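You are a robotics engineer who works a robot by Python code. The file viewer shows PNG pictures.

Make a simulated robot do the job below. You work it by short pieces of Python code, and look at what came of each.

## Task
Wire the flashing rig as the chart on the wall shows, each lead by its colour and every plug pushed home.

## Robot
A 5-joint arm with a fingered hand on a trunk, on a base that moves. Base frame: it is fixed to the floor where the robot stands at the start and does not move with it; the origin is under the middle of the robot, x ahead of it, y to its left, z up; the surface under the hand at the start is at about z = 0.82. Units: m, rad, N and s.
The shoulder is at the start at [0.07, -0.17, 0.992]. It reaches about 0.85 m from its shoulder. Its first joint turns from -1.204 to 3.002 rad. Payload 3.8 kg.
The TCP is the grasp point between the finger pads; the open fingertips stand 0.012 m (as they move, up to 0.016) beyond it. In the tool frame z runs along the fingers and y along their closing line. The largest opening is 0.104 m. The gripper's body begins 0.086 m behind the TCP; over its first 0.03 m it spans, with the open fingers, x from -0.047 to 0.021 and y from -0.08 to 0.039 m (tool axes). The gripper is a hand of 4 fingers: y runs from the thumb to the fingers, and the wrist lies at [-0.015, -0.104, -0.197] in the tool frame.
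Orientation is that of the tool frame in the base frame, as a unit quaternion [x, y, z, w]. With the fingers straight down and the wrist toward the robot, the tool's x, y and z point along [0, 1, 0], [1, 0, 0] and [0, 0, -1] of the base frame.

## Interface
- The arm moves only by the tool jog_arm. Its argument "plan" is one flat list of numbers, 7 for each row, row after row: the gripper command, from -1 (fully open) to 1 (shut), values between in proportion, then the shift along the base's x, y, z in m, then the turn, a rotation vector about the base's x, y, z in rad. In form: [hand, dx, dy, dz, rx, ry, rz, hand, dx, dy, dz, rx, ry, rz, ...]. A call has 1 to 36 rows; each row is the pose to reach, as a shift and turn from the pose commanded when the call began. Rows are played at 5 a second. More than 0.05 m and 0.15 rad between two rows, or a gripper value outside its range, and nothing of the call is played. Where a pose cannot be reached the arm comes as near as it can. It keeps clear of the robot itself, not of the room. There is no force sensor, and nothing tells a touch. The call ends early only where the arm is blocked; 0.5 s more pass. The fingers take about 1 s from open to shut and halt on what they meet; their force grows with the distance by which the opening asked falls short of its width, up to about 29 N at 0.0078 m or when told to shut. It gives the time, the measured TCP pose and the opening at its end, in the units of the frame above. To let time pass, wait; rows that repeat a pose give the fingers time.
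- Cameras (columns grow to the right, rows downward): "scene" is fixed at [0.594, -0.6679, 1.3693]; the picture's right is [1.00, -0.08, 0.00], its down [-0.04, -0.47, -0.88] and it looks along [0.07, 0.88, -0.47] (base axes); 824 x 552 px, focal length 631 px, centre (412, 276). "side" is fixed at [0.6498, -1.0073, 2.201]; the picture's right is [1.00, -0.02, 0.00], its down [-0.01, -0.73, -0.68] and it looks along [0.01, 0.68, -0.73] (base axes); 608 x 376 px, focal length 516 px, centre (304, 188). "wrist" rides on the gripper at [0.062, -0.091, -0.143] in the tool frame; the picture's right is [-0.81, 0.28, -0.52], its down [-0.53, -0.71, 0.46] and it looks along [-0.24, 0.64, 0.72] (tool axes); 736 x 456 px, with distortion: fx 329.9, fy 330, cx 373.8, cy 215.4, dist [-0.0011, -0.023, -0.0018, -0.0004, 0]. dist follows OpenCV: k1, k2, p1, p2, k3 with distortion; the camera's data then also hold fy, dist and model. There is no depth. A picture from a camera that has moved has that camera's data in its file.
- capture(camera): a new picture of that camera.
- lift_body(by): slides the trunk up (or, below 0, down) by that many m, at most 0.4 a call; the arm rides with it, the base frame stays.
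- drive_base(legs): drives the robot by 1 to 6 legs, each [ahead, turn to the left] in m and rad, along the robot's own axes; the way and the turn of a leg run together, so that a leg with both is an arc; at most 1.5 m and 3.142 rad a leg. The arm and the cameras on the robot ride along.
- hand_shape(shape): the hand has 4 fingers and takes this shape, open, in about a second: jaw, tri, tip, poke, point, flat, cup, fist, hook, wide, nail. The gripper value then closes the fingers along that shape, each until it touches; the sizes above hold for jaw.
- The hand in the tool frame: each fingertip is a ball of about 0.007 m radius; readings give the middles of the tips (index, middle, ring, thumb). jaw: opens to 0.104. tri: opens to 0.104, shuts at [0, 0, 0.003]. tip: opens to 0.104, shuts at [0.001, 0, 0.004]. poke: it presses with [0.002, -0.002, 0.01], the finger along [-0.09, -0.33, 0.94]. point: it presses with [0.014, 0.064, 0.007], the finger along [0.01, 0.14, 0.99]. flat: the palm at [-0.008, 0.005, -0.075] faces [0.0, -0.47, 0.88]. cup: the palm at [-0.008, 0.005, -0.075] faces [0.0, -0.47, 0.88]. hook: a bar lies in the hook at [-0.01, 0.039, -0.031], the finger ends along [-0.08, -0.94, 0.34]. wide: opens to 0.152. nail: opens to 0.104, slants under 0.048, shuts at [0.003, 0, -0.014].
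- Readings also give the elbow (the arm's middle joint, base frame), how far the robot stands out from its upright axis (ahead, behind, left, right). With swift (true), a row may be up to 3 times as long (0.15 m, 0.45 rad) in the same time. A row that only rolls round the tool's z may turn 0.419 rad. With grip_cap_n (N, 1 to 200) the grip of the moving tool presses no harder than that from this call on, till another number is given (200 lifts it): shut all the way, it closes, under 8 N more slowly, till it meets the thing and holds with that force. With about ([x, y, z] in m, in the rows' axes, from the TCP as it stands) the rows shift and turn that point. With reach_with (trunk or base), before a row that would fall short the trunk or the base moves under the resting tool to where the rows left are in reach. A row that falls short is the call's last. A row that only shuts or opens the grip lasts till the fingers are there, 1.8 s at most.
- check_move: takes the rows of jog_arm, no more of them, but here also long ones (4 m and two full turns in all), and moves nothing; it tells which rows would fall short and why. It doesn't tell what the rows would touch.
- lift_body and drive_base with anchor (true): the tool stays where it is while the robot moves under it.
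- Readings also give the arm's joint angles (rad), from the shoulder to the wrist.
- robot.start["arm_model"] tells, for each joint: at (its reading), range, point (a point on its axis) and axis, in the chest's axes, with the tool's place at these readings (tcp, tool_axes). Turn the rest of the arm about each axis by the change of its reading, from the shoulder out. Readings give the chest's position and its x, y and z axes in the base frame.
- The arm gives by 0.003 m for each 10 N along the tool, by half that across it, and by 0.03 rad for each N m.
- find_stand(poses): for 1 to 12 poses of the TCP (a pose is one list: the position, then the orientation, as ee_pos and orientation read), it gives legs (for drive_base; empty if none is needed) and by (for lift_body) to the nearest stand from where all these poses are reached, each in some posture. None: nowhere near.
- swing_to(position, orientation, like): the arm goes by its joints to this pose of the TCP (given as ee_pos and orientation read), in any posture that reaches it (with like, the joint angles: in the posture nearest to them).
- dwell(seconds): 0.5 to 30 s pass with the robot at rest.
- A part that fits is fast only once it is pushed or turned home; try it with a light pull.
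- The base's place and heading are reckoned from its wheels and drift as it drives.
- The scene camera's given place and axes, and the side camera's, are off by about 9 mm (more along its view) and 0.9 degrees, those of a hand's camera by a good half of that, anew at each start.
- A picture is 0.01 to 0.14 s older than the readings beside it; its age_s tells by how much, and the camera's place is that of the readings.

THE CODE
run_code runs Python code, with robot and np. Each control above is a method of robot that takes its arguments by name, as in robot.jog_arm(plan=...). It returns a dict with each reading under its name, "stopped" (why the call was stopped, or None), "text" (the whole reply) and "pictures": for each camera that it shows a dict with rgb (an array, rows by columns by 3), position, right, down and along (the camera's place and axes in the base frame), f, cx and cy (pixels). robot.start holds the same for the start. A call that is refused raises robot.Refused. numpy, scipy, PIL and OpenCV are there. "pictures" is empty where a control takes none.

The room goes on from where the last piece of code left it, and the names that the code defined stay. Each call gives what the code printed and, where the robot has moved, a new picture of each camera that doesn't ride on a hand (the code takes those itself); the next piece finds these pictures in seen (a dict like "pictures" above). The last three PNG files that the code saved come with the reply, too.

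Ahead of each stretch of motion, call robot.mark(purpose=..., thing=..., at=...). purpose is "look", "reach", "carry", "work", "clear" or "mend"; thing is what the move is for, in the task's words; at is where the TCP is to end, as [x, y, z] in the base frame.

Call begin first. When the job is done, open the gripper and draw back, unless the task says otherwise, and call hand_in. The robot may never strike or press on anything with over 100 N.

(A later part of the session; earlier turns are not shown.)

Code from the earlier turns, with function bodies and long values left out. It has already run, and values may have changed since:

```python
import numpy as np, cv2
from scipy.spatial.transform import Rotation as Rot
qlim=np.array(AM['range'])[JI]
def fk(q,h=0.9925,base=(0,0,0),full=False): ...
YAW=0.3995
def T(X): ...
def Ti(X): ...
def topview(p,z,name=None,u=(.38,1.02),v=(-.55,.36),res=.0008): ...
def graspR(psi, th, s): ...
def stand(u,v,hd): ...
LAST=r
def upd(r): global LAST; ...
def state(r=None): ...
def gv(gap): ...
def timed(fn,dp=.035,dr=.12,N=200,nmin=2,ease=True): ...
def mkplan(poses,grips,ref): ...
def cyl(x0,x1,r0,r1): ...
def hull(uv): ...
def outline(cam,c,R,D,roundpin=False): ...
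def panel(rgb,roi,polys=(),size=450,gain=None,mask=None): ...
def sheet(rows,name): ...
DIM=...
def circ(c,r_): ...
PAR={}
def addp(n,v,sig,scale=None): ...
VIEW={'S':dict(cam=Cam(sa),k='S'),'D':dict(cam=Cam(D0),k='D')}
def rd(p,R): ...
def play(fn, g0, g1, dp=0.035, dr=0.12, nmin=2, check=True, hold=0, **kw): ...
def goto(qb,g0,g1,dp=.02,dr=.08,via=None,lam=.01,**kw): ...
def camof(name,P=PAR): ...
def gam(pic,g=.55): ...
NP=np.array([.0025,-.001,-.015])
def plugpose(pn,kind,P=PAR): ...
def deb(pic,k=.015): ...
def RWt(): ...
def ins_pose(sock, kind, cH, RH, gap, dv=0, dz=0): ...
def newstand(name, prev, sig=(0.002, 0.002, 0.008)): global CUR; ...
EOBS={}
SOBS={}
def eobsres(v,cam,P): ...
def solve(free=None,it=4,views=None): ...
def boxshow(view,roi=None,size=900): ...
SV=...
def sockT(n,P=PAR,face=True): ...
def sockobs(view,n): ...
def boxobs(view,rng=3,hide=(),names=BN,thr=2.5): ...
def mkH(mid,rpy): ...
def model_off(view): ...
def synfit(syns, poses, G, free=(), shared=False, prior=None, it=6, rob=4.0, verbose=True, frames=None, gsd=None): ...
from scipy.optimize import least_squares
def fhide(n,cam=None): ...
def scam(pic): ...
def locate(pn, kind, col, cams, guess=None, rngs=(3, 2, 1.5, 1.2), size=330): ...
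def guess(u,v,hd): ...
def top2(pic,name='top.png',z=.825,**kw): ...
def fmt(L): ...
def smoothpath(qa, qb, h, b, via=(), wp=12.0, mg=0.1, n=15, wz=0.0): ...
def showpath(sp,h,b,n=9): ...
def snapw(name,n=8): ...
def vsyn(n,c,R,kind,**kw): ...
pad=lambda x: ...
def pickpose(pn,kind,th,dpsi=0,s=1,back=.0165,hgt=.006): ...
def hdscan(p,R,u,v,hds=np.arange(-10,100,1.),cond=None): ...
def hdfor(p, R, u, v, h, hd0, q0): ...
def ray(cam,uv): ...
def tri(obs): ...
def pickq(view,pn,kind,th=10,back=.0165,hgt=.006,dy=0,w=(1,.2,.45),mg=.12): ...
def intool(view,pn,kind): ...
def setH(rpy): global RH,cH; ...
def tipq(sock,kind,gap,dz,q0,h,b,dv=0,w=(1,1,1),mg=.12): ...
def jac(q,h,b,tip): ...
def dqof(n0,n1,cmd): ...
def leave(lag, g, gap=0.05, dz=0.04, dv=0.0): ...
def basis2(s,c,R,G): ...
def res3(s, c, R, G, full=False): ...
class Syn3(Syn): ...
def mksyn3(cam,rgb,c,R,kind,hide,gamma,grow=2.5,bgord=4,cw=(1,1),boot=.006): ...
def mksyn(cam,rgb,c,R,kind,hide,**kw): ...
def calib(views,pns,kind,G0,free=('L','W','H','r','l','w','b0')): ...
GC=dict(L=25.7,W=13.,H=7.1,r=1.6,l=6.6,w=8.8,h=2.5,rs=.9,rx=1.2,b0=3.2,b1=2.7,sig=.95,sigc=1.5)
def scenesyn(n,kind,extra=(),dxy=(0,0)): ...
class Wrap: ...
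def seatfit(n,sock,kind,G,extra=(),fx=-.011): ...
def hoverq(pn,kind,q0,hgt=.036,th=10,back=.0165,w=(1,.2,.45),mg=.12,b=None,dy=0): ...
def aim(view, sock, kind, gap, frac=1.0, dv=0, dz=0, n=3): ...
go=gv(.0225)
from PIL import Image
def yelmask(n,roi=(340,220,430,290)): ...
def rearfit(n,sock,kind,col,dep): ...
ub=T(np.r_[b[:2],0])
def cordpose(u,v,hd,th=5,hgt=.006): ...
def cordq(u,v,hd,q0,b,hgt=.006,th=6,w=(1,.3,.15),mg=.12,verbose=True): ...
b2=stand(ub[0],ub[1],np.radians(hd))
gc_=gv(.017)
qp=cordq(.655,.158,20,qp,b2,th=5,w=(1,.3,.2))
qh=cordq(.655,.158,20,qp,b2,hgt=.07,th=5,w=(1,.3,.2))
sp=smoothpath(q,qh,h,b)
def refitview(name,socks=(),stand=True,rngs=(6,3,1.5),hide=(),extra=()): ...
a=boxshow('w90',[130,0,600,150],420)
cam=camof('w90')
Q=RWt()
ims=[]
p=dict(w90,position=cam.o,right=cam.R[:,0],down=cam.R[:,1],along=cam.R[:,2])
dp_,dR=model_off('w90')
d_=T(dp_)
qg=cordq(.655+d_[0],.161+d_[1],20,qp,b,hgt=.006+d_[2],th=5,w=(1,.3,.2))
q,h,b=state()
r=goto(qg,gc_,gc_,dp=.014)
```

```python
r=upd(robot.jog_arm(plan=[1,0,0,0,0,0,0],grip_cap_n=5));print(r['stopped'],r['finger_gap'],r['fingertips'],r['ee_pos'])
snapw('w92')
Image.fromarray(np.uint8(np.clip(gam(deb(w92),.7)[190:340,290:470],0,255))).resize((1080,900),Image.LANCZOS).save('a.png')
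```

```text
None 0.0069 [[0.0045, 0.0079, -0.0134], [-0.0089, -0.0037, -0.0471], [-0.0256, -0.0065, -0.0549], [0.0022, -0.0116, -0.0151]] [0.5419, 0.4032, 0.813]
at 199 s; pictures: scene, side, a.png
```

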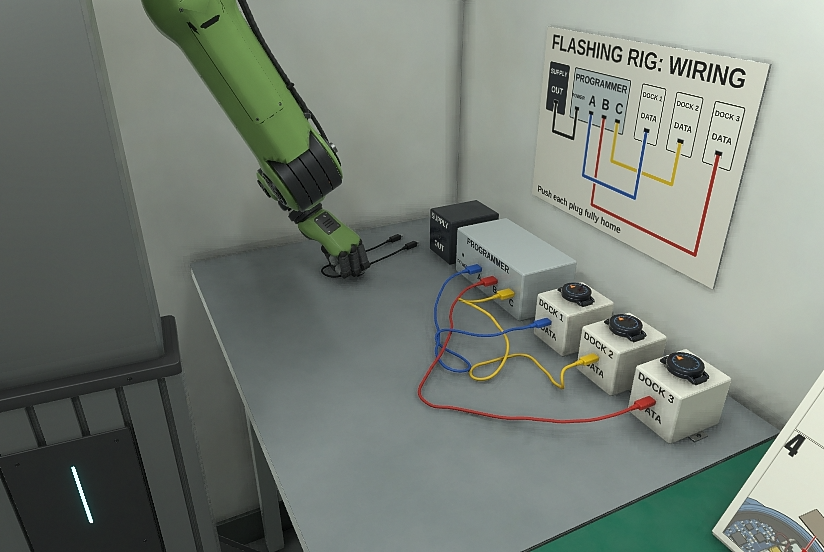

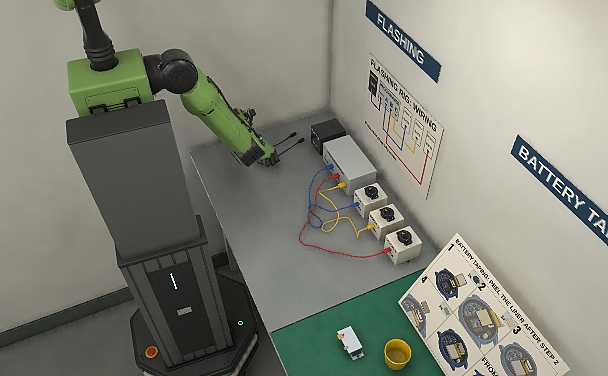

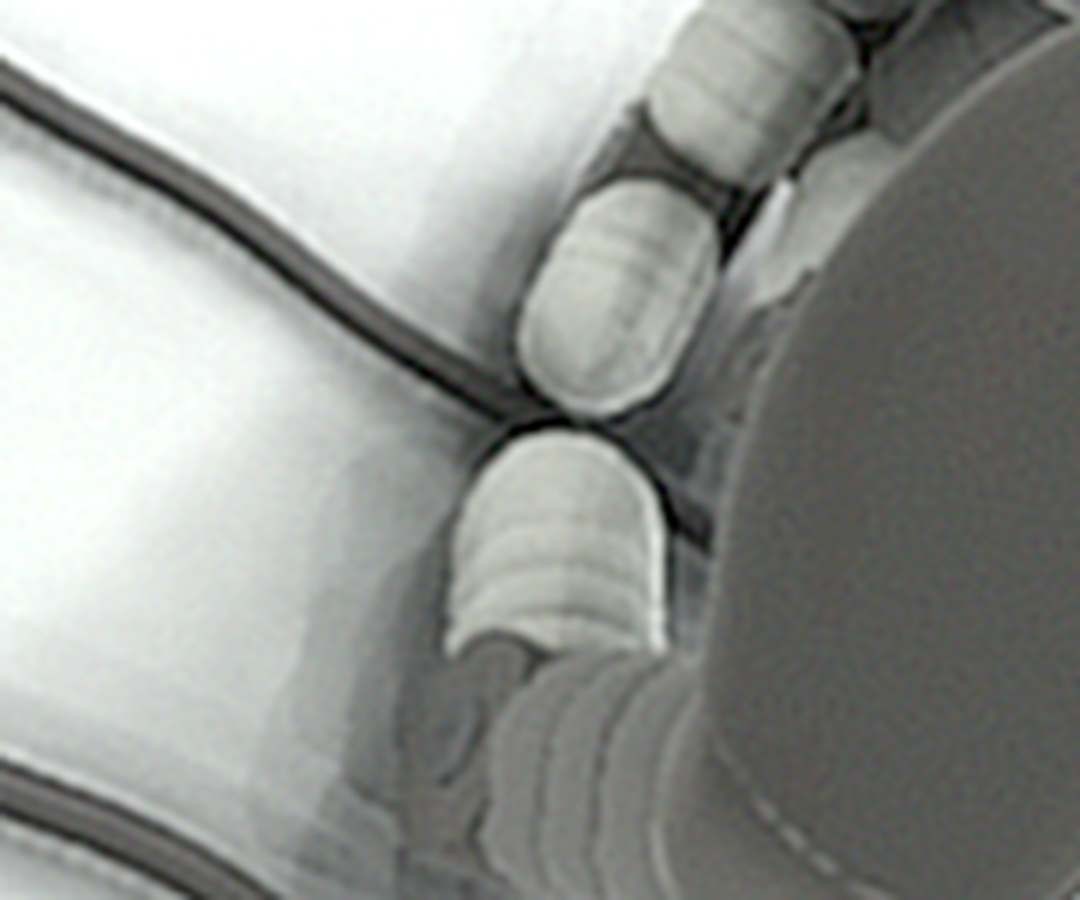

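```python
q,h,b=state();p0,R0=fk(q,h,b);X0=p0+R0@NP;X1=Ti([.51,-.03,0]);X1[2]=X0[2];ps=[];qn=q
ss=[0]+list((lambda t: t*t*(3-2*t)*.6+.4*t)(np.linspace(0,1,15)[1:]))
for i,s in enumerate(ss):
    X=X0+(X1-X0)*s+[0,0,.003 if i==0 else .004];Rt=graspR(np.radians(26+6*s)+YAW,np.radians(11-7*s),1);Rp=Rt@graspR(0,np.radians(11-7*s),1).T
    def f(q_):
        pp,RR=fk(q_,h,b);return np.r_[(pp+RR@NP-X)*300,Rp.T@Rot.from_matrix(RR@Rt.T).as_rotvec()*[1,.3,.2],3*np.maximum(0,.12-np.minimum(q_-qlim[:,0],qlim[:,1]-q_))]
    qn=least_squares(f,qn,xtol=1e-12,ftol=1e-13).x;p,R=fk(qn,h,b);ps.append((p,R));x=T(R[:,0])
    if i%2==0: print(qn.round(2),T(p).round(3),'hd',round(np.degrees(np.arctan2(x[1],x[0]))),'y slope',round(np.degrees(np.arcsin(R[2,1])),1),'lean',round(np.degrees(np.arcsin(R[2,0])),1))
plan=mkplan(ps,[1]*len(ps),(p0,R0));c=robot.check_move(plan=plan)['text'];print(c[:60])
assert c.startswith('every')
robot.mark(purpose='carry',thing='black lead',at=[float(x) for x in ps[-1][0]])
r=upd(robot.jog_arm(plan=plan));print(r['stopped'],r['finger_gap'],r['fingertips'],r['ee_pos'])
snapw('w93')
Image.fromarray(np.uint8(np.clip(w93['rgb'],0,255))).resize((1472,912),Image.LANCZOS).save('a.png')
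top2(s93,'top.png',u=(.42,.88),v=(-.15,.33),res=.0005)
```

```text
[-0.25  0.49  1.57 -1.79  2.66] [0.656 0.161 0.816] hd 27 y slope 0.1 lean 11.8
[-0.31  0.48  1.64 -1.8   2.68] [0.643 0.144 0.817] hd 27 y slope 0.1 lean 11.3
[-0.4   0.46  1.72 -1.81  2.7 ] [0.622 0.116 0.817] hd 28 y slope 0.1 lean 10.0
[-0.5   0.44  1.81 -1.82  2.72] [0.596 0.083 0.817] hd 28 y slope -0.0 lean 8.1
[-0.6   0.41  1.88 -1.81  2.74] [0.569 0.047 0.818] hd 28 y slope -0.1 lean 5.7
[-0.68  0.37  1.93 -1.8   2.75] [0.543 0.013 0.818] hd 27 y slope -0.1 lean 3.1
[-0.75  0.33  1.96 -1.79  2.76] [ 0.522 -0.015  0.818] hd 26 y slope -0.1 lean 1.0
[-0.79  0.31  1.98 -1.78  2.76] [ 0.508 -0.032  0.818] hd 26 y slope -0.0 lean -0.4
every row is in reach
fingertips at the last pose, as now be
None 0.0 [[0.0049, 0.0039, -0.0126], [-0.0081, -0.0034, -0.0572], [-0.025, -0.0051, -0.0644], [0.0022, -0.0086, -0.0147]] [0.4796, 0.1673, 0.817]
at 202 s; pictures: scene, side, a.png, top.png
```

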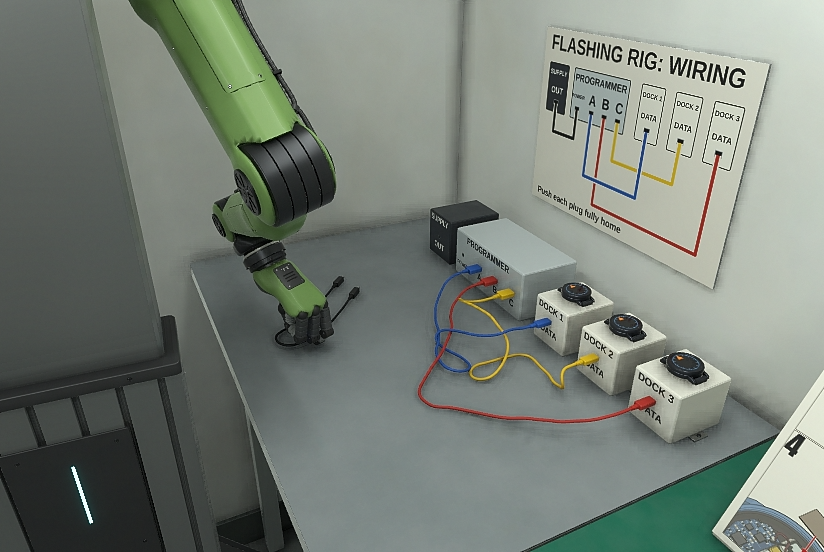

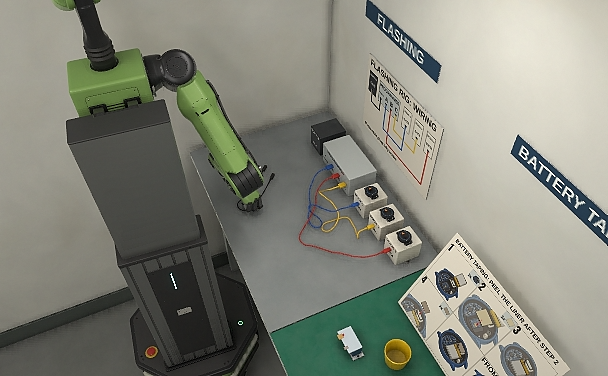

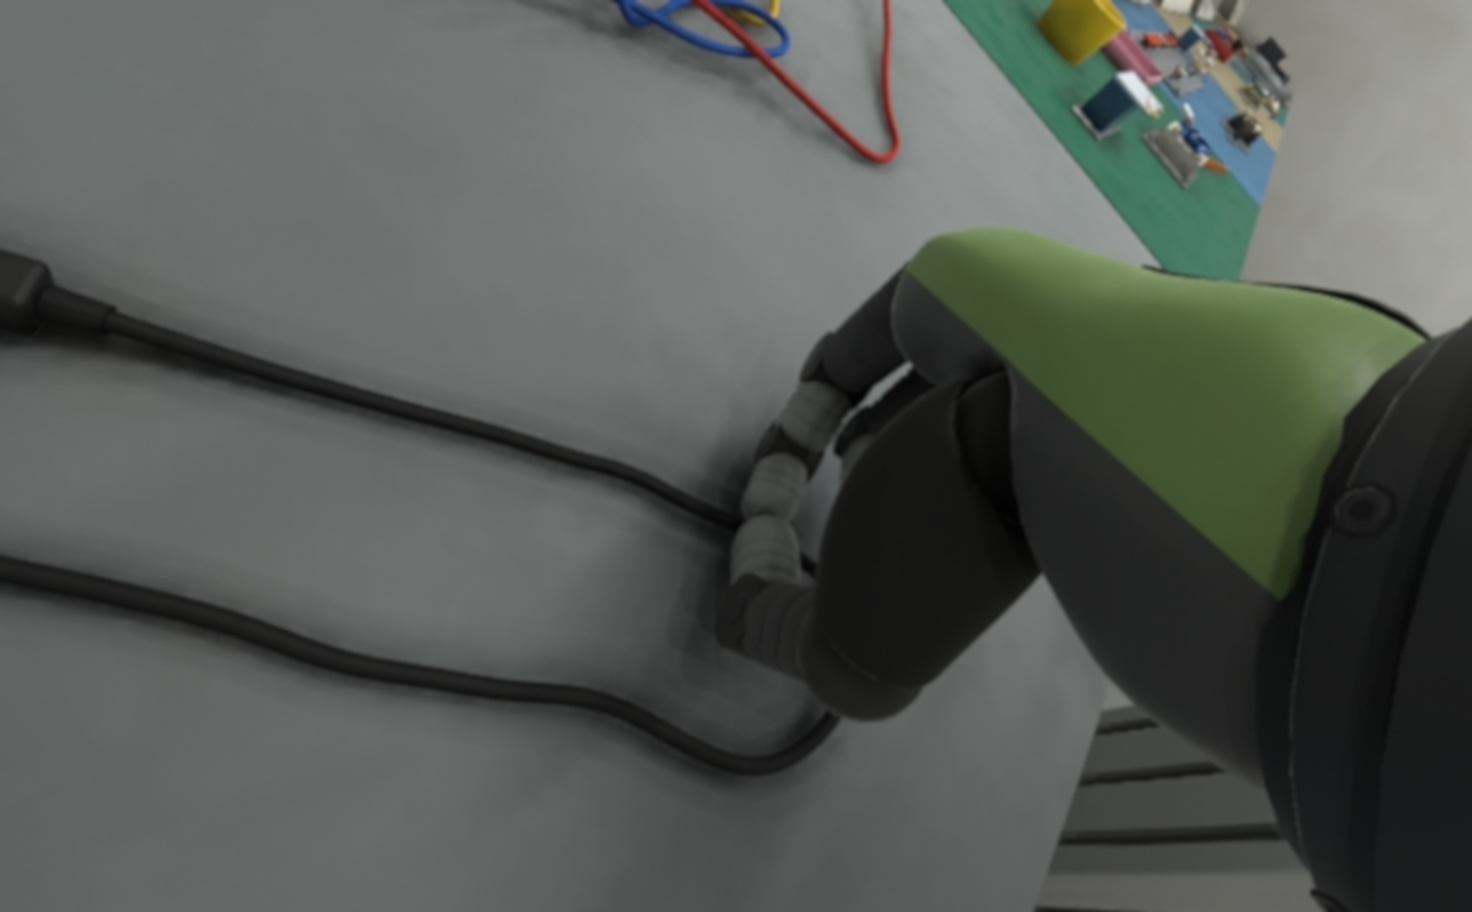

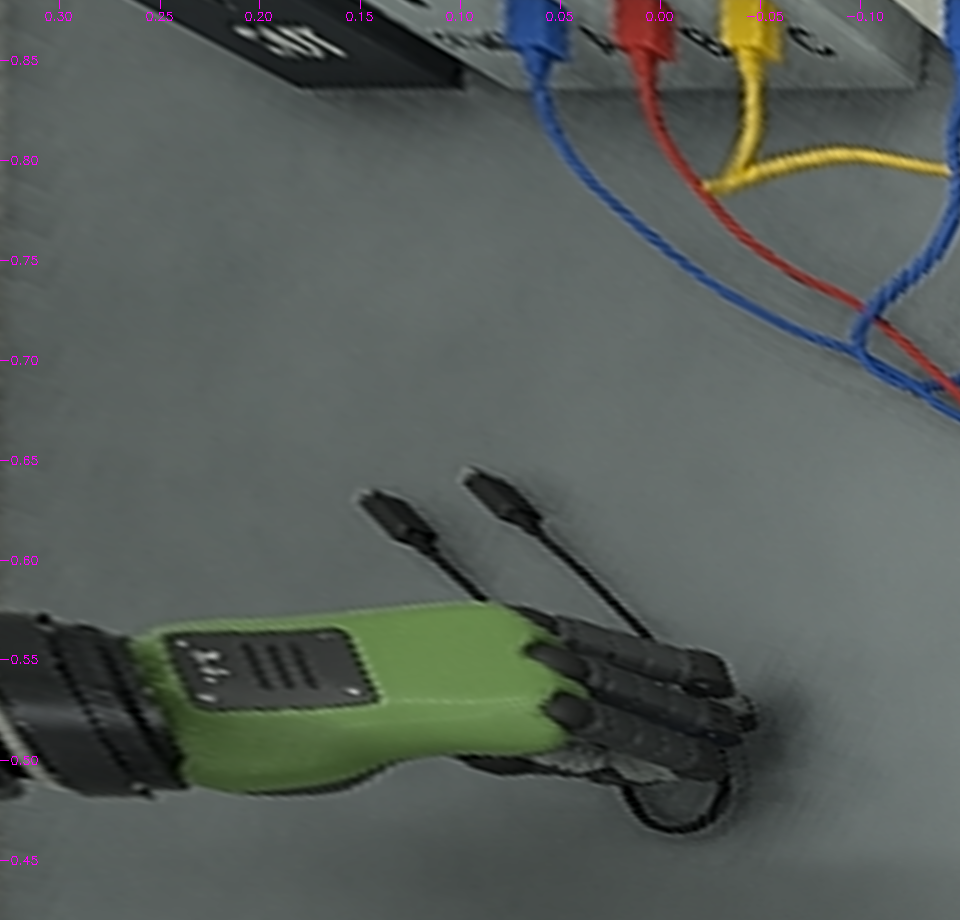

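```python
class SynK(Syn3):
    def res(s,c,R,G,full=False):
        G=dict(G,h=G['w'],rs=G['w']/2-.01,sigc=G['sig']);return Syn3.res(s,c,R,G,full)
_mk3=mksyn3
def mksyn(cam,rgb,c,R,kind,hide,grow=2.5,bgord=4,cw=(1,1),boot=.006):
    if kind!='K': return mksyn3(cam,rgb,c,R,kind,hide,1.,grow=grow,bgord=bgord,cw=cw,boot=boot)
    D=DIM[kind];ol=np.concatenate(outline(cam,c,R,D,True)+[cam(c+cyl(-D[0],-D[0]-boot,.0033,.0029)@R.T)]);roi=np.r_[np.floor(ol.min(0))-10,np.ceil(ol.max(0))+10]
    gr=lambda pl: hull(np.concatenate([circ(p_,grow) for p_ in np.array(pl,float)]))
    s=SynK(cam,rgb,roi,[gr(pl) for pl in hide],1.,np.array([[.3,.59,.11],[.3,.59,.11]]),bgord,keep=hull(ol));s.cw=np.array([1,.01])*100/np.percentile(s.Y[s.m],90,axis=0);return s
print(DIM['K'] is PAR['dimK'],type(DIM))
PAR['dimK']=np.array([.024,.009,.009,.009,.0048,.0048]);DIM['K']=PAR['dimK']
o_=[]
for pn,g in (('pk1',guess(.796,.2565,15)),('pk2',guess(.811,.2115,15))):
    o_+=locate(pn,'K','k',[(camof('w90'),fhide('w90'),False),(scam(s88),[],True)],g,size=300)
sheet([o_],'a.png')
```

```text
False <class 'dict'>
pk1 middle [0.7975 0.2551 0.826 ] heading 19.1 rms 0.66
pk2 middle [0.8079 0.2092 0.826 ] heading 18.2 rms 1.16
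at 202 s; pictures: a.png
```

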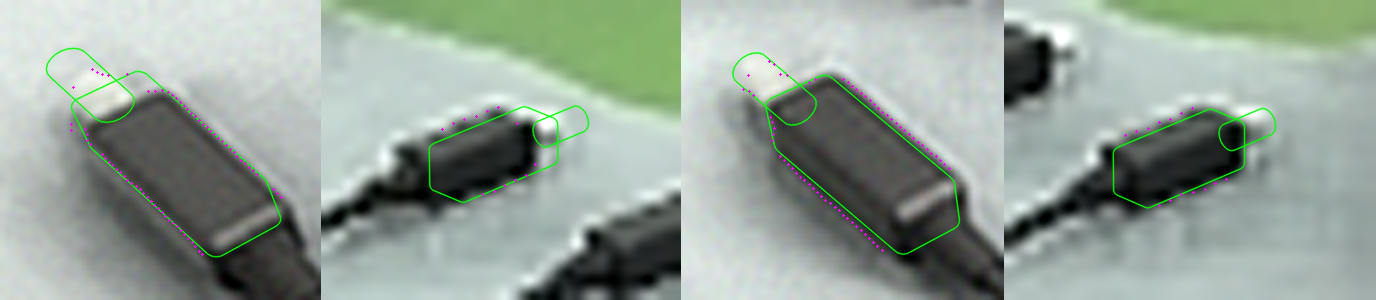

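```python
GK=dict(GC,L=24.,W=10.,H=10.,r=1.4,l=9.,w=5.,h=5.,rs=2.49,rx=.6,b0=3.3,b1=2.5)
def setdimK(G):
    PAR['dimK']=np.array([G['L'],G['W'],G['H'],G['l'],G['w'],G['w']])*1e-3;DIM['K']=PAR['dimK']
def kfit(views,pns,G0,free=(),it=6,gsd=None,sd=[4,4,1e-4,1e-4,1e-4,8]):
    ps=[plugpose(pn,'K') for pn in pns];sy=[vsyn(n,*p_,'K',bgord=5) for n,p_ in zip(views,ps)]
    out,G=synfit(sy,ps,G0,free=free,prior=(np.zeros(6),sd),it=it,gsd=gsd or dict(L=1,W=.7,H=.7,r=.3,l=1,w=.5,b0=.4),verbose=True)
    for pn,(c,R) in zip(pns,out): PAR[pn]=np.array([c[0],c[1],np.arctan2(R[1,0],R[0,0])]);print(pn,T(c-R[:,0]*.012).round(4),round(np.degrees(PAR[pn][2]-YAW),1))
    return G,[s_.show(*o,G,260) for s_,o in zip(sy,out)]
setdimK(GK)
PAR['pk1']=guess(.793,.254,17);PAR['pk2']=guess(.8075,.209,17)
GK,ims=kfit(['w90','w90'],['pk1','pk2'],GK)
for _ in range(3):
    GK,ims=kfit(['w90','w90'],['pk1','pk2'],GK,free=('L','W','H','l','w','b0'),it=4);setdimK(GK)
sheet(ims,'a.png')
```

```text
mid [630.93 542.3  826.5 ] tip [647.69 556.55 826.5 ] rpy [168.9 -62.1   0. ] sd [0.07 0.06 0.   0.   0.   0.24] rms 1.49
mid [661.6  505.95 826.5 ] tip [678.26 520.32 826.5 ] rpy [168.7 -62.7   0. ] sd [0.08 0.07 0.   0.   0.   0.33] rms 1.75
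pk1 [0.7931 0.2545 0.8265] 17.5
pk2 [0.8072 0.2091 0.8265] 17.9
mid [631.13 542.52 826.5 ] tip [647.94 556.71 826.5 ] rpy [169.1 -61.8   0. ] sd [0.11 0.07 0.   0.   0.   0.2 ] rms 1.4
mid [661.86 506.2  826.5 ] tip [678.66 520.42 826.5 ] rpy [169.  -61.9   0. ] sd [0.13 0.08 0.   0.   0.   0.27] rms 1.59
{'L': (np.float64(25.08), np.float64(0.11)), 'W': (np.float64(10.01), np.float64(0.11)), 'H': (np.float64(10.18), np.float64(0.23)), 'l': (np.float64(10.38), np.float64(0.43)), 'w': (np.float64(5.09), np.float64(0.33)), 'b0': (np.float64(3.22), np.float64(0.19))}
pk1 [0.7934 0.2546 0.8265] 17.3
pk2 [0.8076 0.2092 0.8265] 17.4
mid [631.18 542.58 826.59] tip [649.06 557.64 826.59] rpy [169.1 -61.7   0. ] sd [0.1  0.07 0.   0.   0.   0.2 ] rms 1.41
mid [661.9  506.26 826.59] tip [679.77 521.32 826.59] rpy [169.1 -61.7   0. ] sd [0.12 0.08 0.   0.   0.   0.27] rms 1.61
{'L': (np.float64(25.36), np.float64(0.12)), 'W': (np.float64(9.98), np.float64(0.11)), 'H': (np.float64(10.03), np.float64(0.22)), 'l': (np.float64(11.6), np.float64(0.48)), 'w': (np.float64(5.2), np.float64(0.28)), 'b0': (np.float64(3.2), np.float64(0.19))}
pk1 [0.7935 0.2547 0.8266] 17.2
pk2 [0.8076 0.2092 0.8266] 17.2
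mid [631.12 542.55 826.52] tip [649.95 558.39 826.52] rpy [169.1 -61.7   0. ] sd [0.11 0.07 0.   0.   0.   0.2 ] rms 1.4
mid [661.89 506.25 826.52] tip [680.69 522.12 826.52] rpy [169.1 -61.8   0. ] sd [0.13 0.08 0.   0.   0.   0.28] rms 1.63
{'L': (np.float64(25.33), np.float64(0.12)), 'W': (np.float64(9.95), np.float64(0.11)), 'H': (np.float64(10.22), np.float64(0.23)), 'l': (np.float64(12.22), np.float64(0.66)), 'w': (np.float64(5.26), np.float64(0.24)), 'b0': (np.float64(3.24), np.float64(0.2))}
pk1 [0.7934 0.2546 0.8265] 17.2
pk2 [0.8076 0.2092 0.8265] 17.3
at 202 s; pictures: a.png
```

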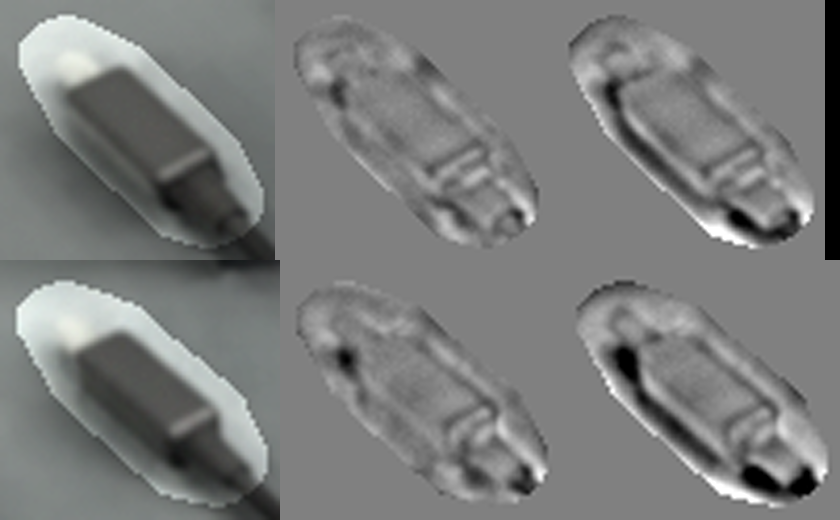

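```python
GK.update(L=25.3,W=10.,H=10.,l=9.,w=5.);setdimK(GK)
o_=[]
for pn,g in (('pk1b',guess(.6195,.126,44)),('pk2b',guess(.631,.076,44))):
    o_+=locate(pn,'K','k',[(scam(s93),[],True)],g,size=300)
sheet([o_],'a.png')
q,h,b=state()
for th in (6,9):
    print(hdfor(*rd(*pickpose('pk1b','K',th)),ub[0],ub[1],h,85,q)[:2],hdfor(*rd(*pickpose('pk2b','K',th)),ub[0],ub[1],h,85,q)[:2])
qh=hoverq('pk1b','K',q,hgt=.036,th=8);hoverq('pk1b','K',q,hgt=.006,th=8)
for th in (4,8):
  for rl in (-4,0,4):
    c1,R1=mkH([6,-1,-11.5],[rl,th,0])
    print(th,rl,[(s_,)+tuple(np.round(x,2) for x in hdfor(*rd(*ins_pose(s_,'K',c1,R1,-.001)),ub[0],ub[1],h,72,[.3,.58,.9,-1.8,2.5])[:2]) for s_ in ('OUT','POWER')])
```

```text
Traceback (most recent call last):
  File "code203", line 4, in <module>
    o_+=locate(pn,'K','k',[(scam(s93),[],True)],g,size=300)
        ~~~~~~^^^^^^^^^^^^^^^^^^^^^^^^^^^^^^^^^^^^^^^^^^^^^
  File "code95", line 10, in locate
    x=least_squares(f,x,loss='soft_l1',f_scale=.4,x_scale=[.001,.001,.03]).x
      ~~~~~~~~~~~~~^^^^^^^^^^^^^^^^^^^^^^^^^^^^^^^^^^^^^^^^^^^^^^^^^^^^^^^
  File "code95", line 9, in <lambda>
    f=lambda x: np.concatenate([eres(cam,o,*un(x),D,PAR['bias'][1 if sc else 0]) for (cam,hide,sc),o in zip(cams,ob) if o])
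                ~~~~~~~~~~~~~~^^^^^^^^^^^^^^^^^^^^^^^^^^^^^^^^^^^^^^^^^^^^^^^^^^^^^^^^^^^^^^^^^^^^^^^^^^^^^^^^^^^^^^^^^^^^^
ValueError: need at least one array to concatenate
at 202 s; pictures: none, as the robot has not moved
```

```python
def klocate(pn,cam,rgb,g=None,hide=(),sig=.7,it=7):
    if g is not None: addp(pn,g,[.01,.01,.2])
    for k in range(2):
        p_=plugpose(pn,'K');sy=mksyn(cam,rgb,*p_,'K',hide,bgord=3);G=dict(GK,sig=sig)
        out,_=synfit([sy],[p_],G,prior=(np.zeros(6),[4,4,1e-4,1e-4,1e-4,8]),it=it if k==0 else 3,verbose=False);c,R=out[0];PAR[pn]=np.array([c[0],c[1],np.arctan2(R[1,0],R[0,0])])
    print(pn,T(c-R[:,0]*.0127).round(4),round(np.degrees(PAR[pn][2]-YAW),1));uv=cam(c-R[:,0]*.012)[0];s_=.032*cam.K[0,0]/np.linalg.norm(c-cam.o)
    return panel(rgb,np.r_[uv-s_,uv+s_].round().astype(int),outline(cam,c,R,DIM['K'],True),330)
o_=[klocate(pn,scam(s88),s88['rgb'],PAR[p0].copy()) for pn,p0 in (('pk1s','pk1'),('pk2s','pk2'))]
for pn,g in (('pk1b',guess(.6195,.126,44)),('pk2b',guess(.631,.076,44))): o_.append(klocate(pn,scam(s93),s93['rgb'],g))
sheet([o_],'a.png')
q,h,b=state()
for th in (6,9):
    print(hdfor(*rd(*pickpose('pk1b','K',th)),ub[0],ub[1],h,85,q)[:2],hdfor(*rd(*pickpose('pk2b','K',th)),ub[0],ub[1],h,85,q)[:2])
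qh=hoverq('pk1b','K',q,hgt=.036,th=8);hoverq('pk1b','K',q,hgt=.006,th=8)
for th in (4,8):
  for rl in (-4,0,4):
    c1,R1=mkH([6,-1,-11.5],[rl,th,0])
    print(th,rl,[(s_,)+tuple(np.round(x,2) for x in hdfor(*rd(*ins_pose(s_,'K',c1,R1,-.001)),ub[0],ub[1],h,72,[.3,.58,.9,-1.8,2.5])[:2]) for s_ in ('OUT','POWER')])
```

```text
pk1s [0.7922 0.2536 0.8265] 16.0
pk2s [0.8067 0.2081 0.8265] 16.8
pk1b [0.6185 0.1271 0.8265] 43.2
pk2b [0.6281 0.0753 0.8265] 45.1
(np.float64(89.02863353312148), array([-0.497 ,  0.4997,  1.7593, -1.7096,  2.5484])) (np.float64(87.02734910418748), array([-0.6287,  0.5375,  1.8089, -1.6166,  2.5644]))
(np.float64(91.68812775760185), array([-0.5587,  0.5173,  1.7757, -1.6699,  2.648 ])) (np.float64(90.51236224274723), array([-0.7034,  0.5552,  1.8189, -1.567 ,  2.6858]))
q [-0.46  0.51  1.86 -1.83  2.46] roll, lean, yaw [ 0.2  4.5 -0.3]
q [-0.4   0.47  1.73 -1.77  2.41] roll, lean, yaw [ 0.4  1.4 -0.6]
4 -4 [('OUT', np.float64(65.79), array([ 0.47,  0.48,  0.8 , -1.73,  2.42])), ('POWER', np.float64(57.89), array([ 0.33,  0.48,  1.03, -1.78,  2.35]))]
4 0 [('OUT', np.float64(69.19), array([ 0.47,  0.52,  0.74, -1.75,  2.44])), ('POWER', np.float64(61.12), array([ 0.32,  0.51,  1.  , -1.81,  2.38]))]
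4 4 [('OUT', np.float64(72.68), array([ 0.47,  0.55,  0.67, -1.76,  2.45])), ('POWER', np.float64(64.29), array([ 0.3 ,  0.54,  0.95, -1.83,  2.4 ]))]
8 -4 [('OUT', np.float64(67.17), array([ 0.4 ,  0.49,  0.89, -1.74,  2.49])), ('POWER', np.float64(59.33), array([ 0.27,  0.5 ,  1.11, -1.77,  2.42]))]
8 0 [('OUT', np.float64(70.37), array([ 0.4 ,  0.53,  0.84, -1.76,  2.51])), ('POWER', np.float64(62.43), array([ 0.25,  0.53,  1.07, -1.8 ,  2.45]))]
8 4 [('OUT', np.float64(73.61), array([ 0.4 ,  0.56,  0.77, -1.77,  2.52])), ('POWER', np.float64(65.47), array([ 0.24,  0.56,  1.02, -1.82,  2.47]))]
at 202 s; pictures: a.png
```

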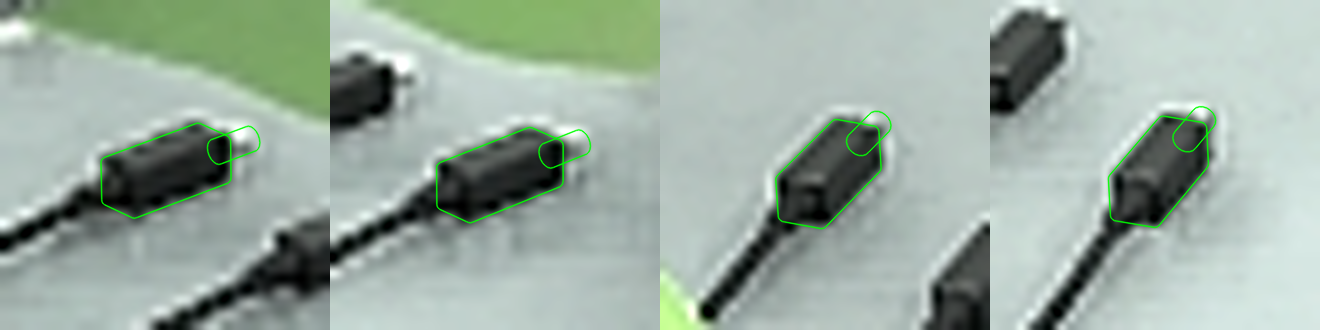

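```python
q,h,b=state();gk=gv(.020)
hd,qq,e=hdfor(*rd(*pickpose('pk2b','K',9)),ub[0],ub[1],h,85,q);b2=stand(ub[0],ub[1],np.radians(hd));print(hd)
qh=hoverq('pk2b','K',qq,hgt=.036,th=9,b=b2,dy=.001)
pa=fk(q,h,b)[0];pb=fk(qh,h,b)[0];print(T(pa),T(pb))
sp=smoothpath(q,qh,h,b,via=[pa+[0,0,.045],(pa+pb)/2+[0,0,.025]]);showpath(sp,h,b,7)
fn=lambda t: fk(sp(t),h,b);ts=timed(fn,.022,.1,nmin=2);ps=[fn(0)]+[fn(t) for t in ts];print([round(float(p[0][2]),4) for p in ps])
plan=mkplan(ps,[gk]*len(ps),fn(0));c=robot.check_move(plan=plan)['text'];print(c[:40]);assert c.startswith('every')
robot.mark(purpose='reach',thing='black plug for POWER',at=[float(x) for x in fk(qq,h,b2)[0]])
r=upd(robot.jog_arm(plan=plan));print(r['stopped'],r['finger_gap'])
r=upd(robot.drive_base(legs=[[0,float(b2[2]-b[2])]]));print(r['stopped'],r['finger_gap'],r['stands out'])
newstand('st14','st13',(.002,.002,.005))
q,h,b=state();print(np.degrees(b[2]-YAW),T(np.r_[b[:2],0]),T(fk(q,h,b)[0]))
snapw('w94')
Image.fromarray(np.uint8(np.clip(w94['rgb'],0,255))).resize((1472,912),Image.LANCZOS).save('a.png')
```

```text
90.51236224274723
q [-0.77  0.61  1.94 -1.61  2.77] roll, lean, yaw [-0.1 11.9  0.3]
[ 0.508  -0.0327  0.8175] [0.6356 0.0307 0.8423]
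[-0.79  0.31  1.98 -1.78  2.76] [ 0.508 -0.033  0.818] z [-0.01 -0.01 -1.  ] hd 26 wrist [0.45 0.06 1.01] cam [0.53 0.08 0.96] elb [ 0.46 -0.19  1.15]
[-0.83  0.35  2.06 -1.8   2.76] [ 0.516 -0.029  0.839] z [ 0.01  0.01 -1.  ] hd 28 wrist [0.45 0.05 1.04] cam [0.53 0.08 0.98] elb [ 0.47 -0.2   1.16]
[-0.84  0.41  2.09 -1.79  2.76] [ 0.535 -0.019  0.849] z [ 0.04  0.04 -1.  ] hd 31 wrist [0.46 0.06 1.05] cam [0.54 0.09 1.  ] elb [ 0.49 -0.2   1.17]
[-0.83  0.47  2.08 -1.76  2.76] [ 0.561 -0.006  0.851] z [ 0.07  0.06 -1.  ] hd 34 wrist [0.48 0.06 1.05] cam [0.55 0.1  1.  ] elb [ 0.5  -0.19  1.17]
[-0.81  0.53  2.04 -1.72  2.77] [0.588 0.007 0.85 ] z [ 0.11  0.08 -0.99] hd 36 wrist [0.49 0.07 1.04] cam [0.57 0.1  1.  ] elb [ 0.52 -0.18  1.18]
[-0.79  0.57  1.99 -1.67  2.77] [0.614 0.02  0.846] z [ 0.14  0.11 -0.98] hd 38 wrist [0.51 0.07 1.04] cam [0.59 0.11 1.  ] elb [ 0.54 -0.17  1.18]
[-0.77  0.61  1.94 -1.61  2.77] [0.636 0.031 0.842] z [ 0.16  0.13 -0.98] hd 40 wrist [0.53 0.08 1.03] cam [0.6  0.12 1.  ] elb [ 0.55 -0.17  1.18]
[0.8175, 0.8243, 0.8372, 0.847, 0.8506, 0.8514, 0.8505, 0.8486, 0.8459, 0.8435, 0.8423]
every row is in reach
fingertips at the 
None 0.0202
None 0.0202 [0.272, 0.272, 0.309, 0.479]
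90.67606717431792 [ 0.1952 -0.0331  0.    ] [0.6283 0.0727 0.8431]
at 207 s; pictures: scene, side, a.png
```

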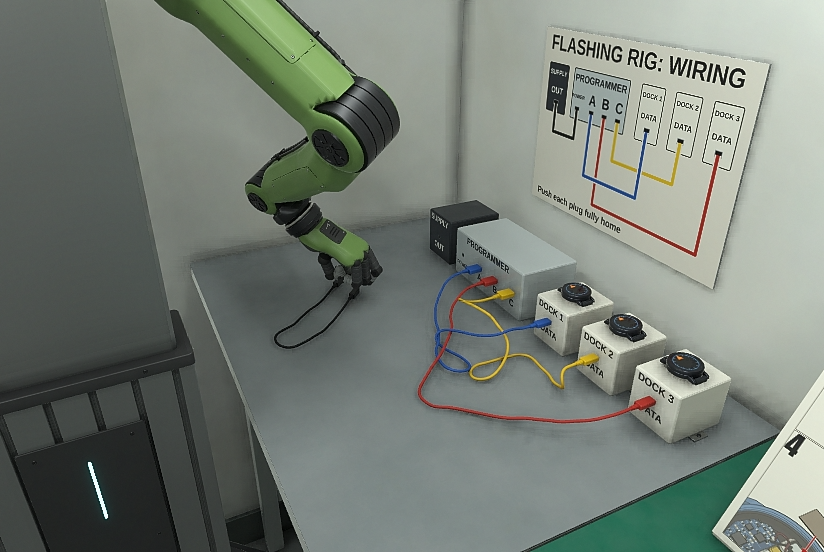

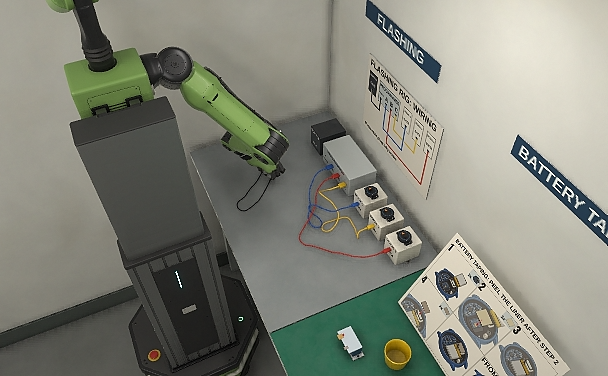

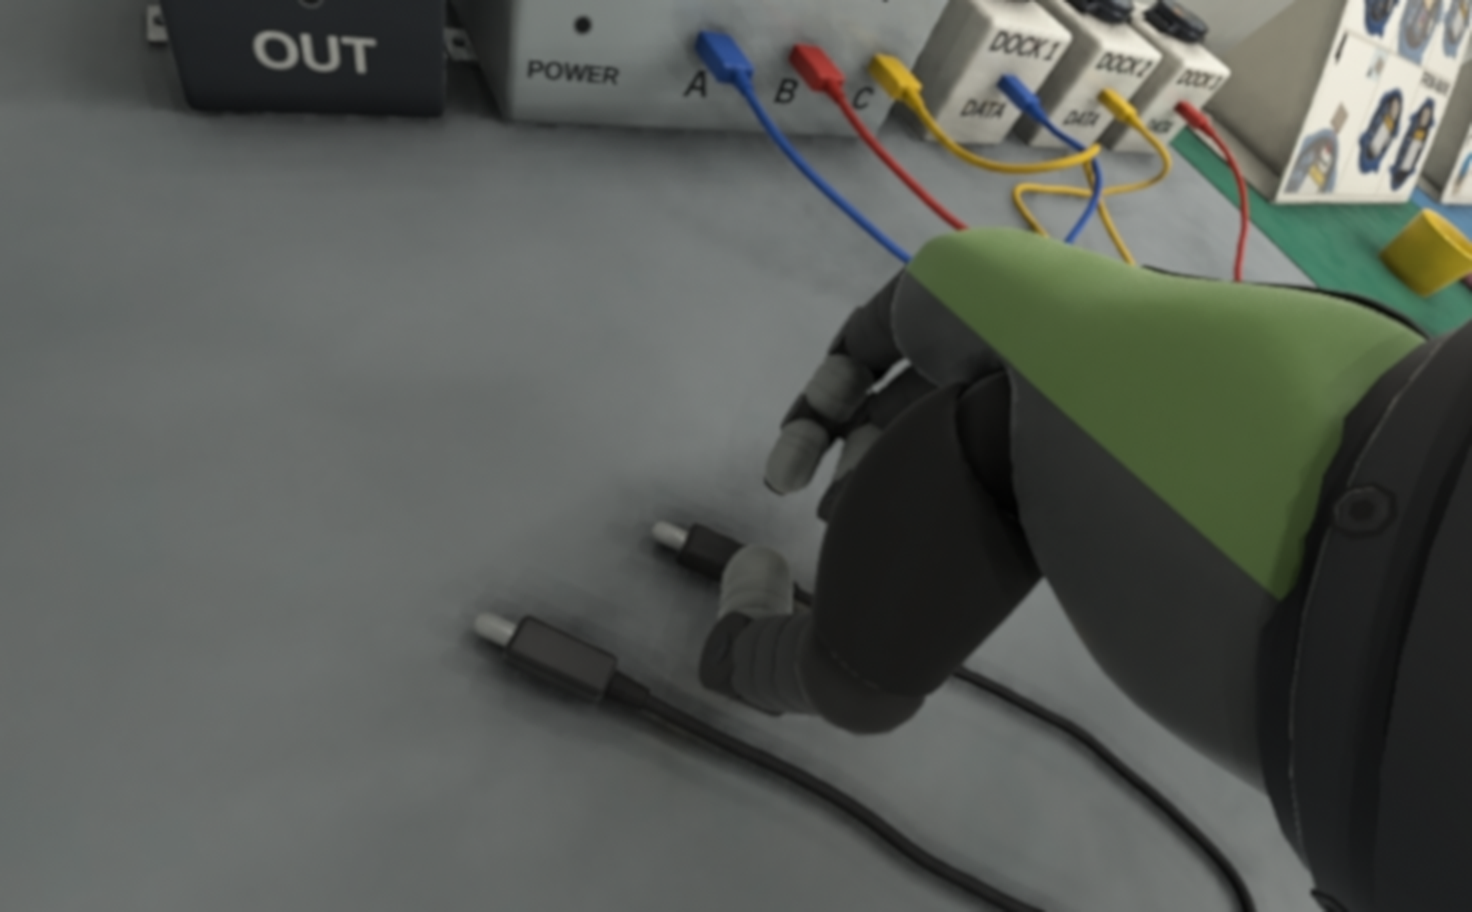

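```python
refitview('w94',['POWER'],rngs=(8,4,2,1.5))
for pn in ('pk1b','pk2b'): addp(pn+'w',PAR[pn].copy(),[.01,.01,.2])
GK1,ims=kfit(['w94','w94'],['pk1bw','pk2bw'],GK,it=8)
GK1,ims=kfit(['w94','w94'],['pk1bw','pk2bw'],GK,free=('L','W','H','r','l','w','b0','rx'),it=6,gsd=dict(L=.7,W=.5,H=.5,r=.3,l=1,w=.5,b0=.4,rx=.4))
cam=camof('w94');o_=[]
setdimK(GK1)
for pn in ('pk1bw','pk2bw'):
    c,R=plugpose(pn,'K');uv=cam(c-R[:,0]*.008)[0];o_.append(panel(gam(deb(w94),.6),np.r_[uv-[50,30],uv+[50,30]].round().astype(int),outline(cam,c,R,DIM['K'],True),360))
sheet(ims+[o_],'a.png')
```

```text
Traceback (most recent call last):
  File "code206", line 1, in <module>
    refitview('w94',['POWER'],rngs=(8,4,2,1.5))
    ~~~~~~~~~^^^^^^^^^^^^^^^^^^^^^^^^^^^^^^^^^^
  File "code195", line 7, in refitview
    e=eobsres(name,camof(name),PAR);print(name,'drift',(PAR[VIEW[name]['st']]*1e3).round(1),'noise',(PAR['n'+name]*1e3).round(1),'edges',len(e),np.sqrt(np.mean(e**2)).round(2),{s_:(camof(name)(RWt()@sockT(s_))[0]-sockobs(name,s_)[0]).round(2) for s_ in ('OUT','POWER')})
                                                                                                                                                                                                                     ~~~~~~~^^^^^^^^^
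  File "code52", line 10, in sockobs
    I=gaussian_filter(cam.rgb.astype(float).mean(2),rad*.3)-gaussian_filter(cam.rgb.astype(float).mean(2),rad*.9);x0,y0=np.round(uv).astype(int)-3;sub=I[y0:y0+7,x0:x0+7];j,i=np.unravel_index(sub.argmin(),sub.shape);x,y=x0+i,y0+j
                                                                                                                                                                                               ~~~~~~~~~~^^
ValueError: attempt to get argmin of an empty sequence
at 207 s; pictures: none, as the robot has not moved
```

```python
print((PAR['st14']*1e3).round(1),(PAR['nw94']*1e3).round(1),camof('w94')(RWt()@sockT('POWER'))[0]-sockobs('w94','POWER')[0])
for pn in ('pk1b','pk2b'): addp(pn+'w',PAR[pn].copy(),[.01,.01,.2])
GK1,ims=kfit(['w94','w94'],['pk1bw','pk2bw'],GK,it=8)
GK1,ims=kfit(['w94','w94'],['pk1bw','pk2bw'],GK,free=('L','W','H','r','l','w','b0','rx'),it=6,gsd=dict(L=.7,W=.5,H=.5,r=.3,l=1,w=.5,b0=.4,rx=.4))
cam=camof('w94');o_=[]
setdimK(GK1)
for pn in ('pk1bw','pk2bw'):
    c,R=plugpose(pn,'K');uv=cam(c-R[:,0]*.008)[0];o_.append(panel(gam(deb(w94),.6),np.r_[uv-[50,30],uv+[50,30]].round().astype(int),outline(cam,c,R,DIM['K'],True),360))
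sheet(ims+[o_],'a.png')
```

```text
[-0.9 -0.7  2.8] [-0.1 -0.  -0.5  0.7  0.2 -0.1] [0.0086 0.1036]
mid [520.52 358.06 826.5 ] tip [529.29 378.23 826.5 ] rpy [150.5 -98.7   0. ] sd [0.03 0.04 0.   0.   0.   0.11] rms 1.8
mid [549.96 314.93 826.5 ] tip [558.42 335.24 826.5 ] rpy [149.8 -99.9   0. ] sd [0.12 0.08 0.   0.   0.   0.45] rms 1.62
pk1bw [0.6195 0.1281 0.8265] 43.6
pk2bw [0.6299 0.0769 0.8265] 44.5
mid [520.56 357.99 826.5 ] tip [529.36 378.15 826.5 ] rpy [150.6 -98.6   0. ] sd [0.03 0.04 0.   0.   0.   0.1 ] rms 1.27
mid [550.01 314.8  826.5 ] tip [558.31 335.17 826.5 ] rpy [ 149.4 -100.5    0. ] sd [0.13 0.08 0.   0.   0.   0.48] rms 1.48
{'L': (np.float64(25.38), np.float64(0.06)), 'W': (np.float64(9.47), np.float64(0.11)), 'H': (np.float64(10.65), np.float64(0.31)), 'r': (np.float64(1.79), np.float64(0.09)), 'l': (np.float64(10.29), np.float64(0.21)), 'w': (np.float64(5.43), np.float64(0.09)), 'b0': (np.float64(3.26), np.float64(0.09)), 'rx': (np.float64(0.79), np.float64(0.3))}
pk1bw [0.6195 0.128  0.8265] 43.5
pk2bw [0.6299 0.0768 0.8265] 45.0
at 207 s; pictures: a.png
```

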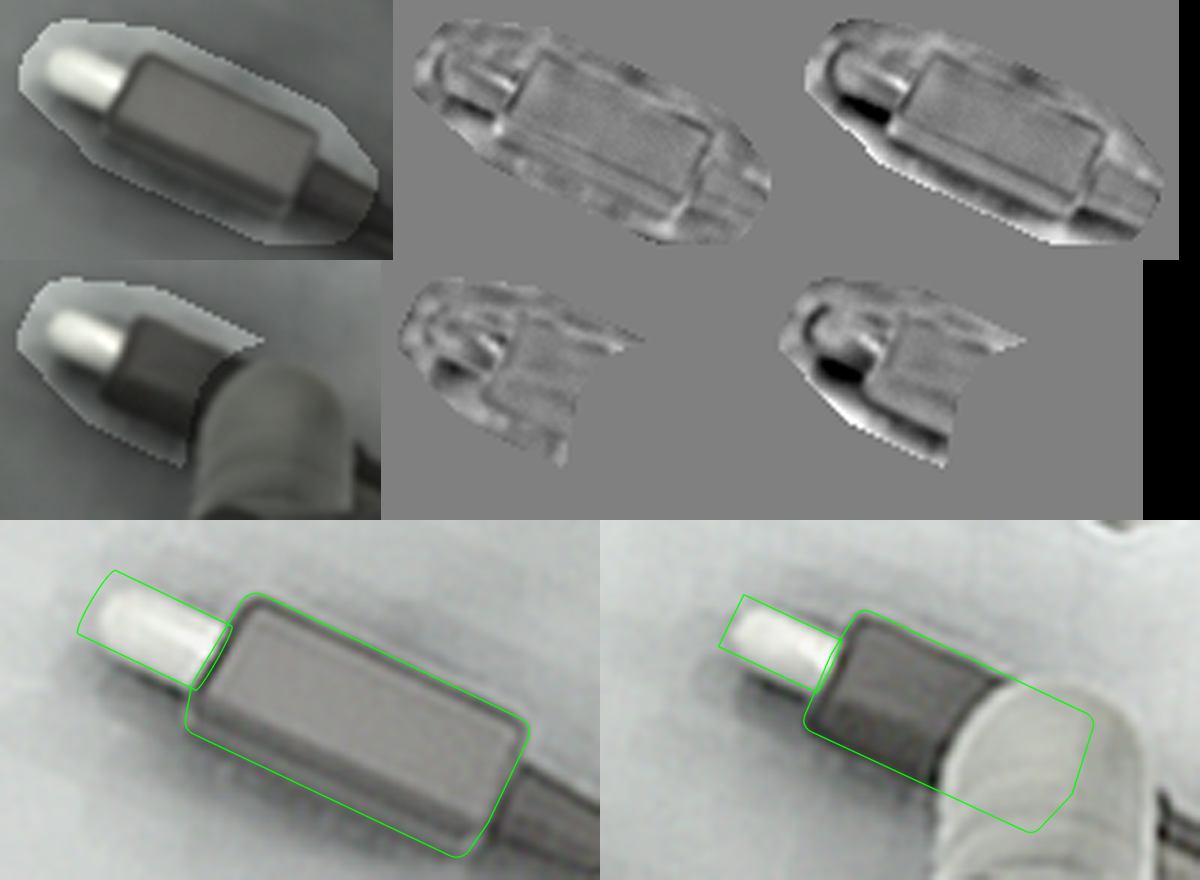

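```python
GK.update(L=25.4,W=10.,H=10.,r=1.6,l=9.6,w=5.4,rx=.8,b0=3.25);setdimK(GK)
kfit(['w94','w94'],['pk1bw','pk2bw'],GK,it=4)
qg=pickq('w94','pk2bw','K',th=9,back=.017,dy=.0015)
r=goto(qg,gk,gk,dp=.009)
snapw('w95');addp('pk2bww',PAR['pk2bw'].copy(),[.01,.01,.2]);addp('pk1bww',PAR['pk1bw'].copy(),[.01,.01,.2])
_,ims=kfit(['w95','w95'],['pk2bww','pk1bww'],GK,it=7)
c_,R_=intool('w95','pk2bww','K');print(LAST['ee_pos'],LAST['fingertips'])
Image.fromarray(np.uint8(np.clip(gam(w95,.7)[160:400,200:500],0,255))).resize((1200,960),Image.LANCZOS).save('a.png')
```

```text
mid [520.52 358.04 826.5 ] tip [529.59 378.74 826.5 ] rpy [150.7 -98.5   0. ] sd [0.03 0.04 0.   0.   0.   0.11] rms 1.52
mid [550.01 314.86 826.5 ] tip [558.56 335.78 826.5 ] rpy [ 149.4 -100.4    0. ] sd [0.13 0.08 0.   0.   0.   0.48] rms 1.52
pk1bw [0.6195 0.1281 0.8265] 43.5
pk2bw [0.6299 0.0768 0.8265] 44.9
q [-0.71  0.56  1.82 -1.56  2.7 ] roll, lean, yaw [-0.   9.6  0.1] tcp z 0.8132
6 rows; stopped None err mm (bench axes) [-1.3225  0.5088 -0.717 ] deg 0.17 gap 0.0203 h 1.3994
mid [549.33 314.74 826.5 ] tip [557.46 335.83 826.5 ] rpy [ 148.4 -101.8    0. ] sd [0.09 0.06 0.   0.   0.   0.35] rms 2.03
mid [519.98 358.06 826.5 ] tip [528.76 378.89 826.5 ] rpy [150.  -99.5   0. ] sd [0.04 0.04 0.   0.   0.   0.16] rms 1.78
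pk2bww [0.6292 0.077  0.8265] 46.0
pk1bww [0.619  0.1283 0.8265] 44.3
plug in tool: mid [  5.88  -2.22 -12.7 ] rpy [0.1 9.6 0.9]
[0.5514, 0.3097, 0.8125] [[0.0041, 0.0179, -0.0135], [-0.0089, -0.0042, -0.0476], [-0.0248, -0.0071, -0.0552], [0.0032, -0.0174, -0.0151]]
at 208 s; pictures: scene, side, a.png
```

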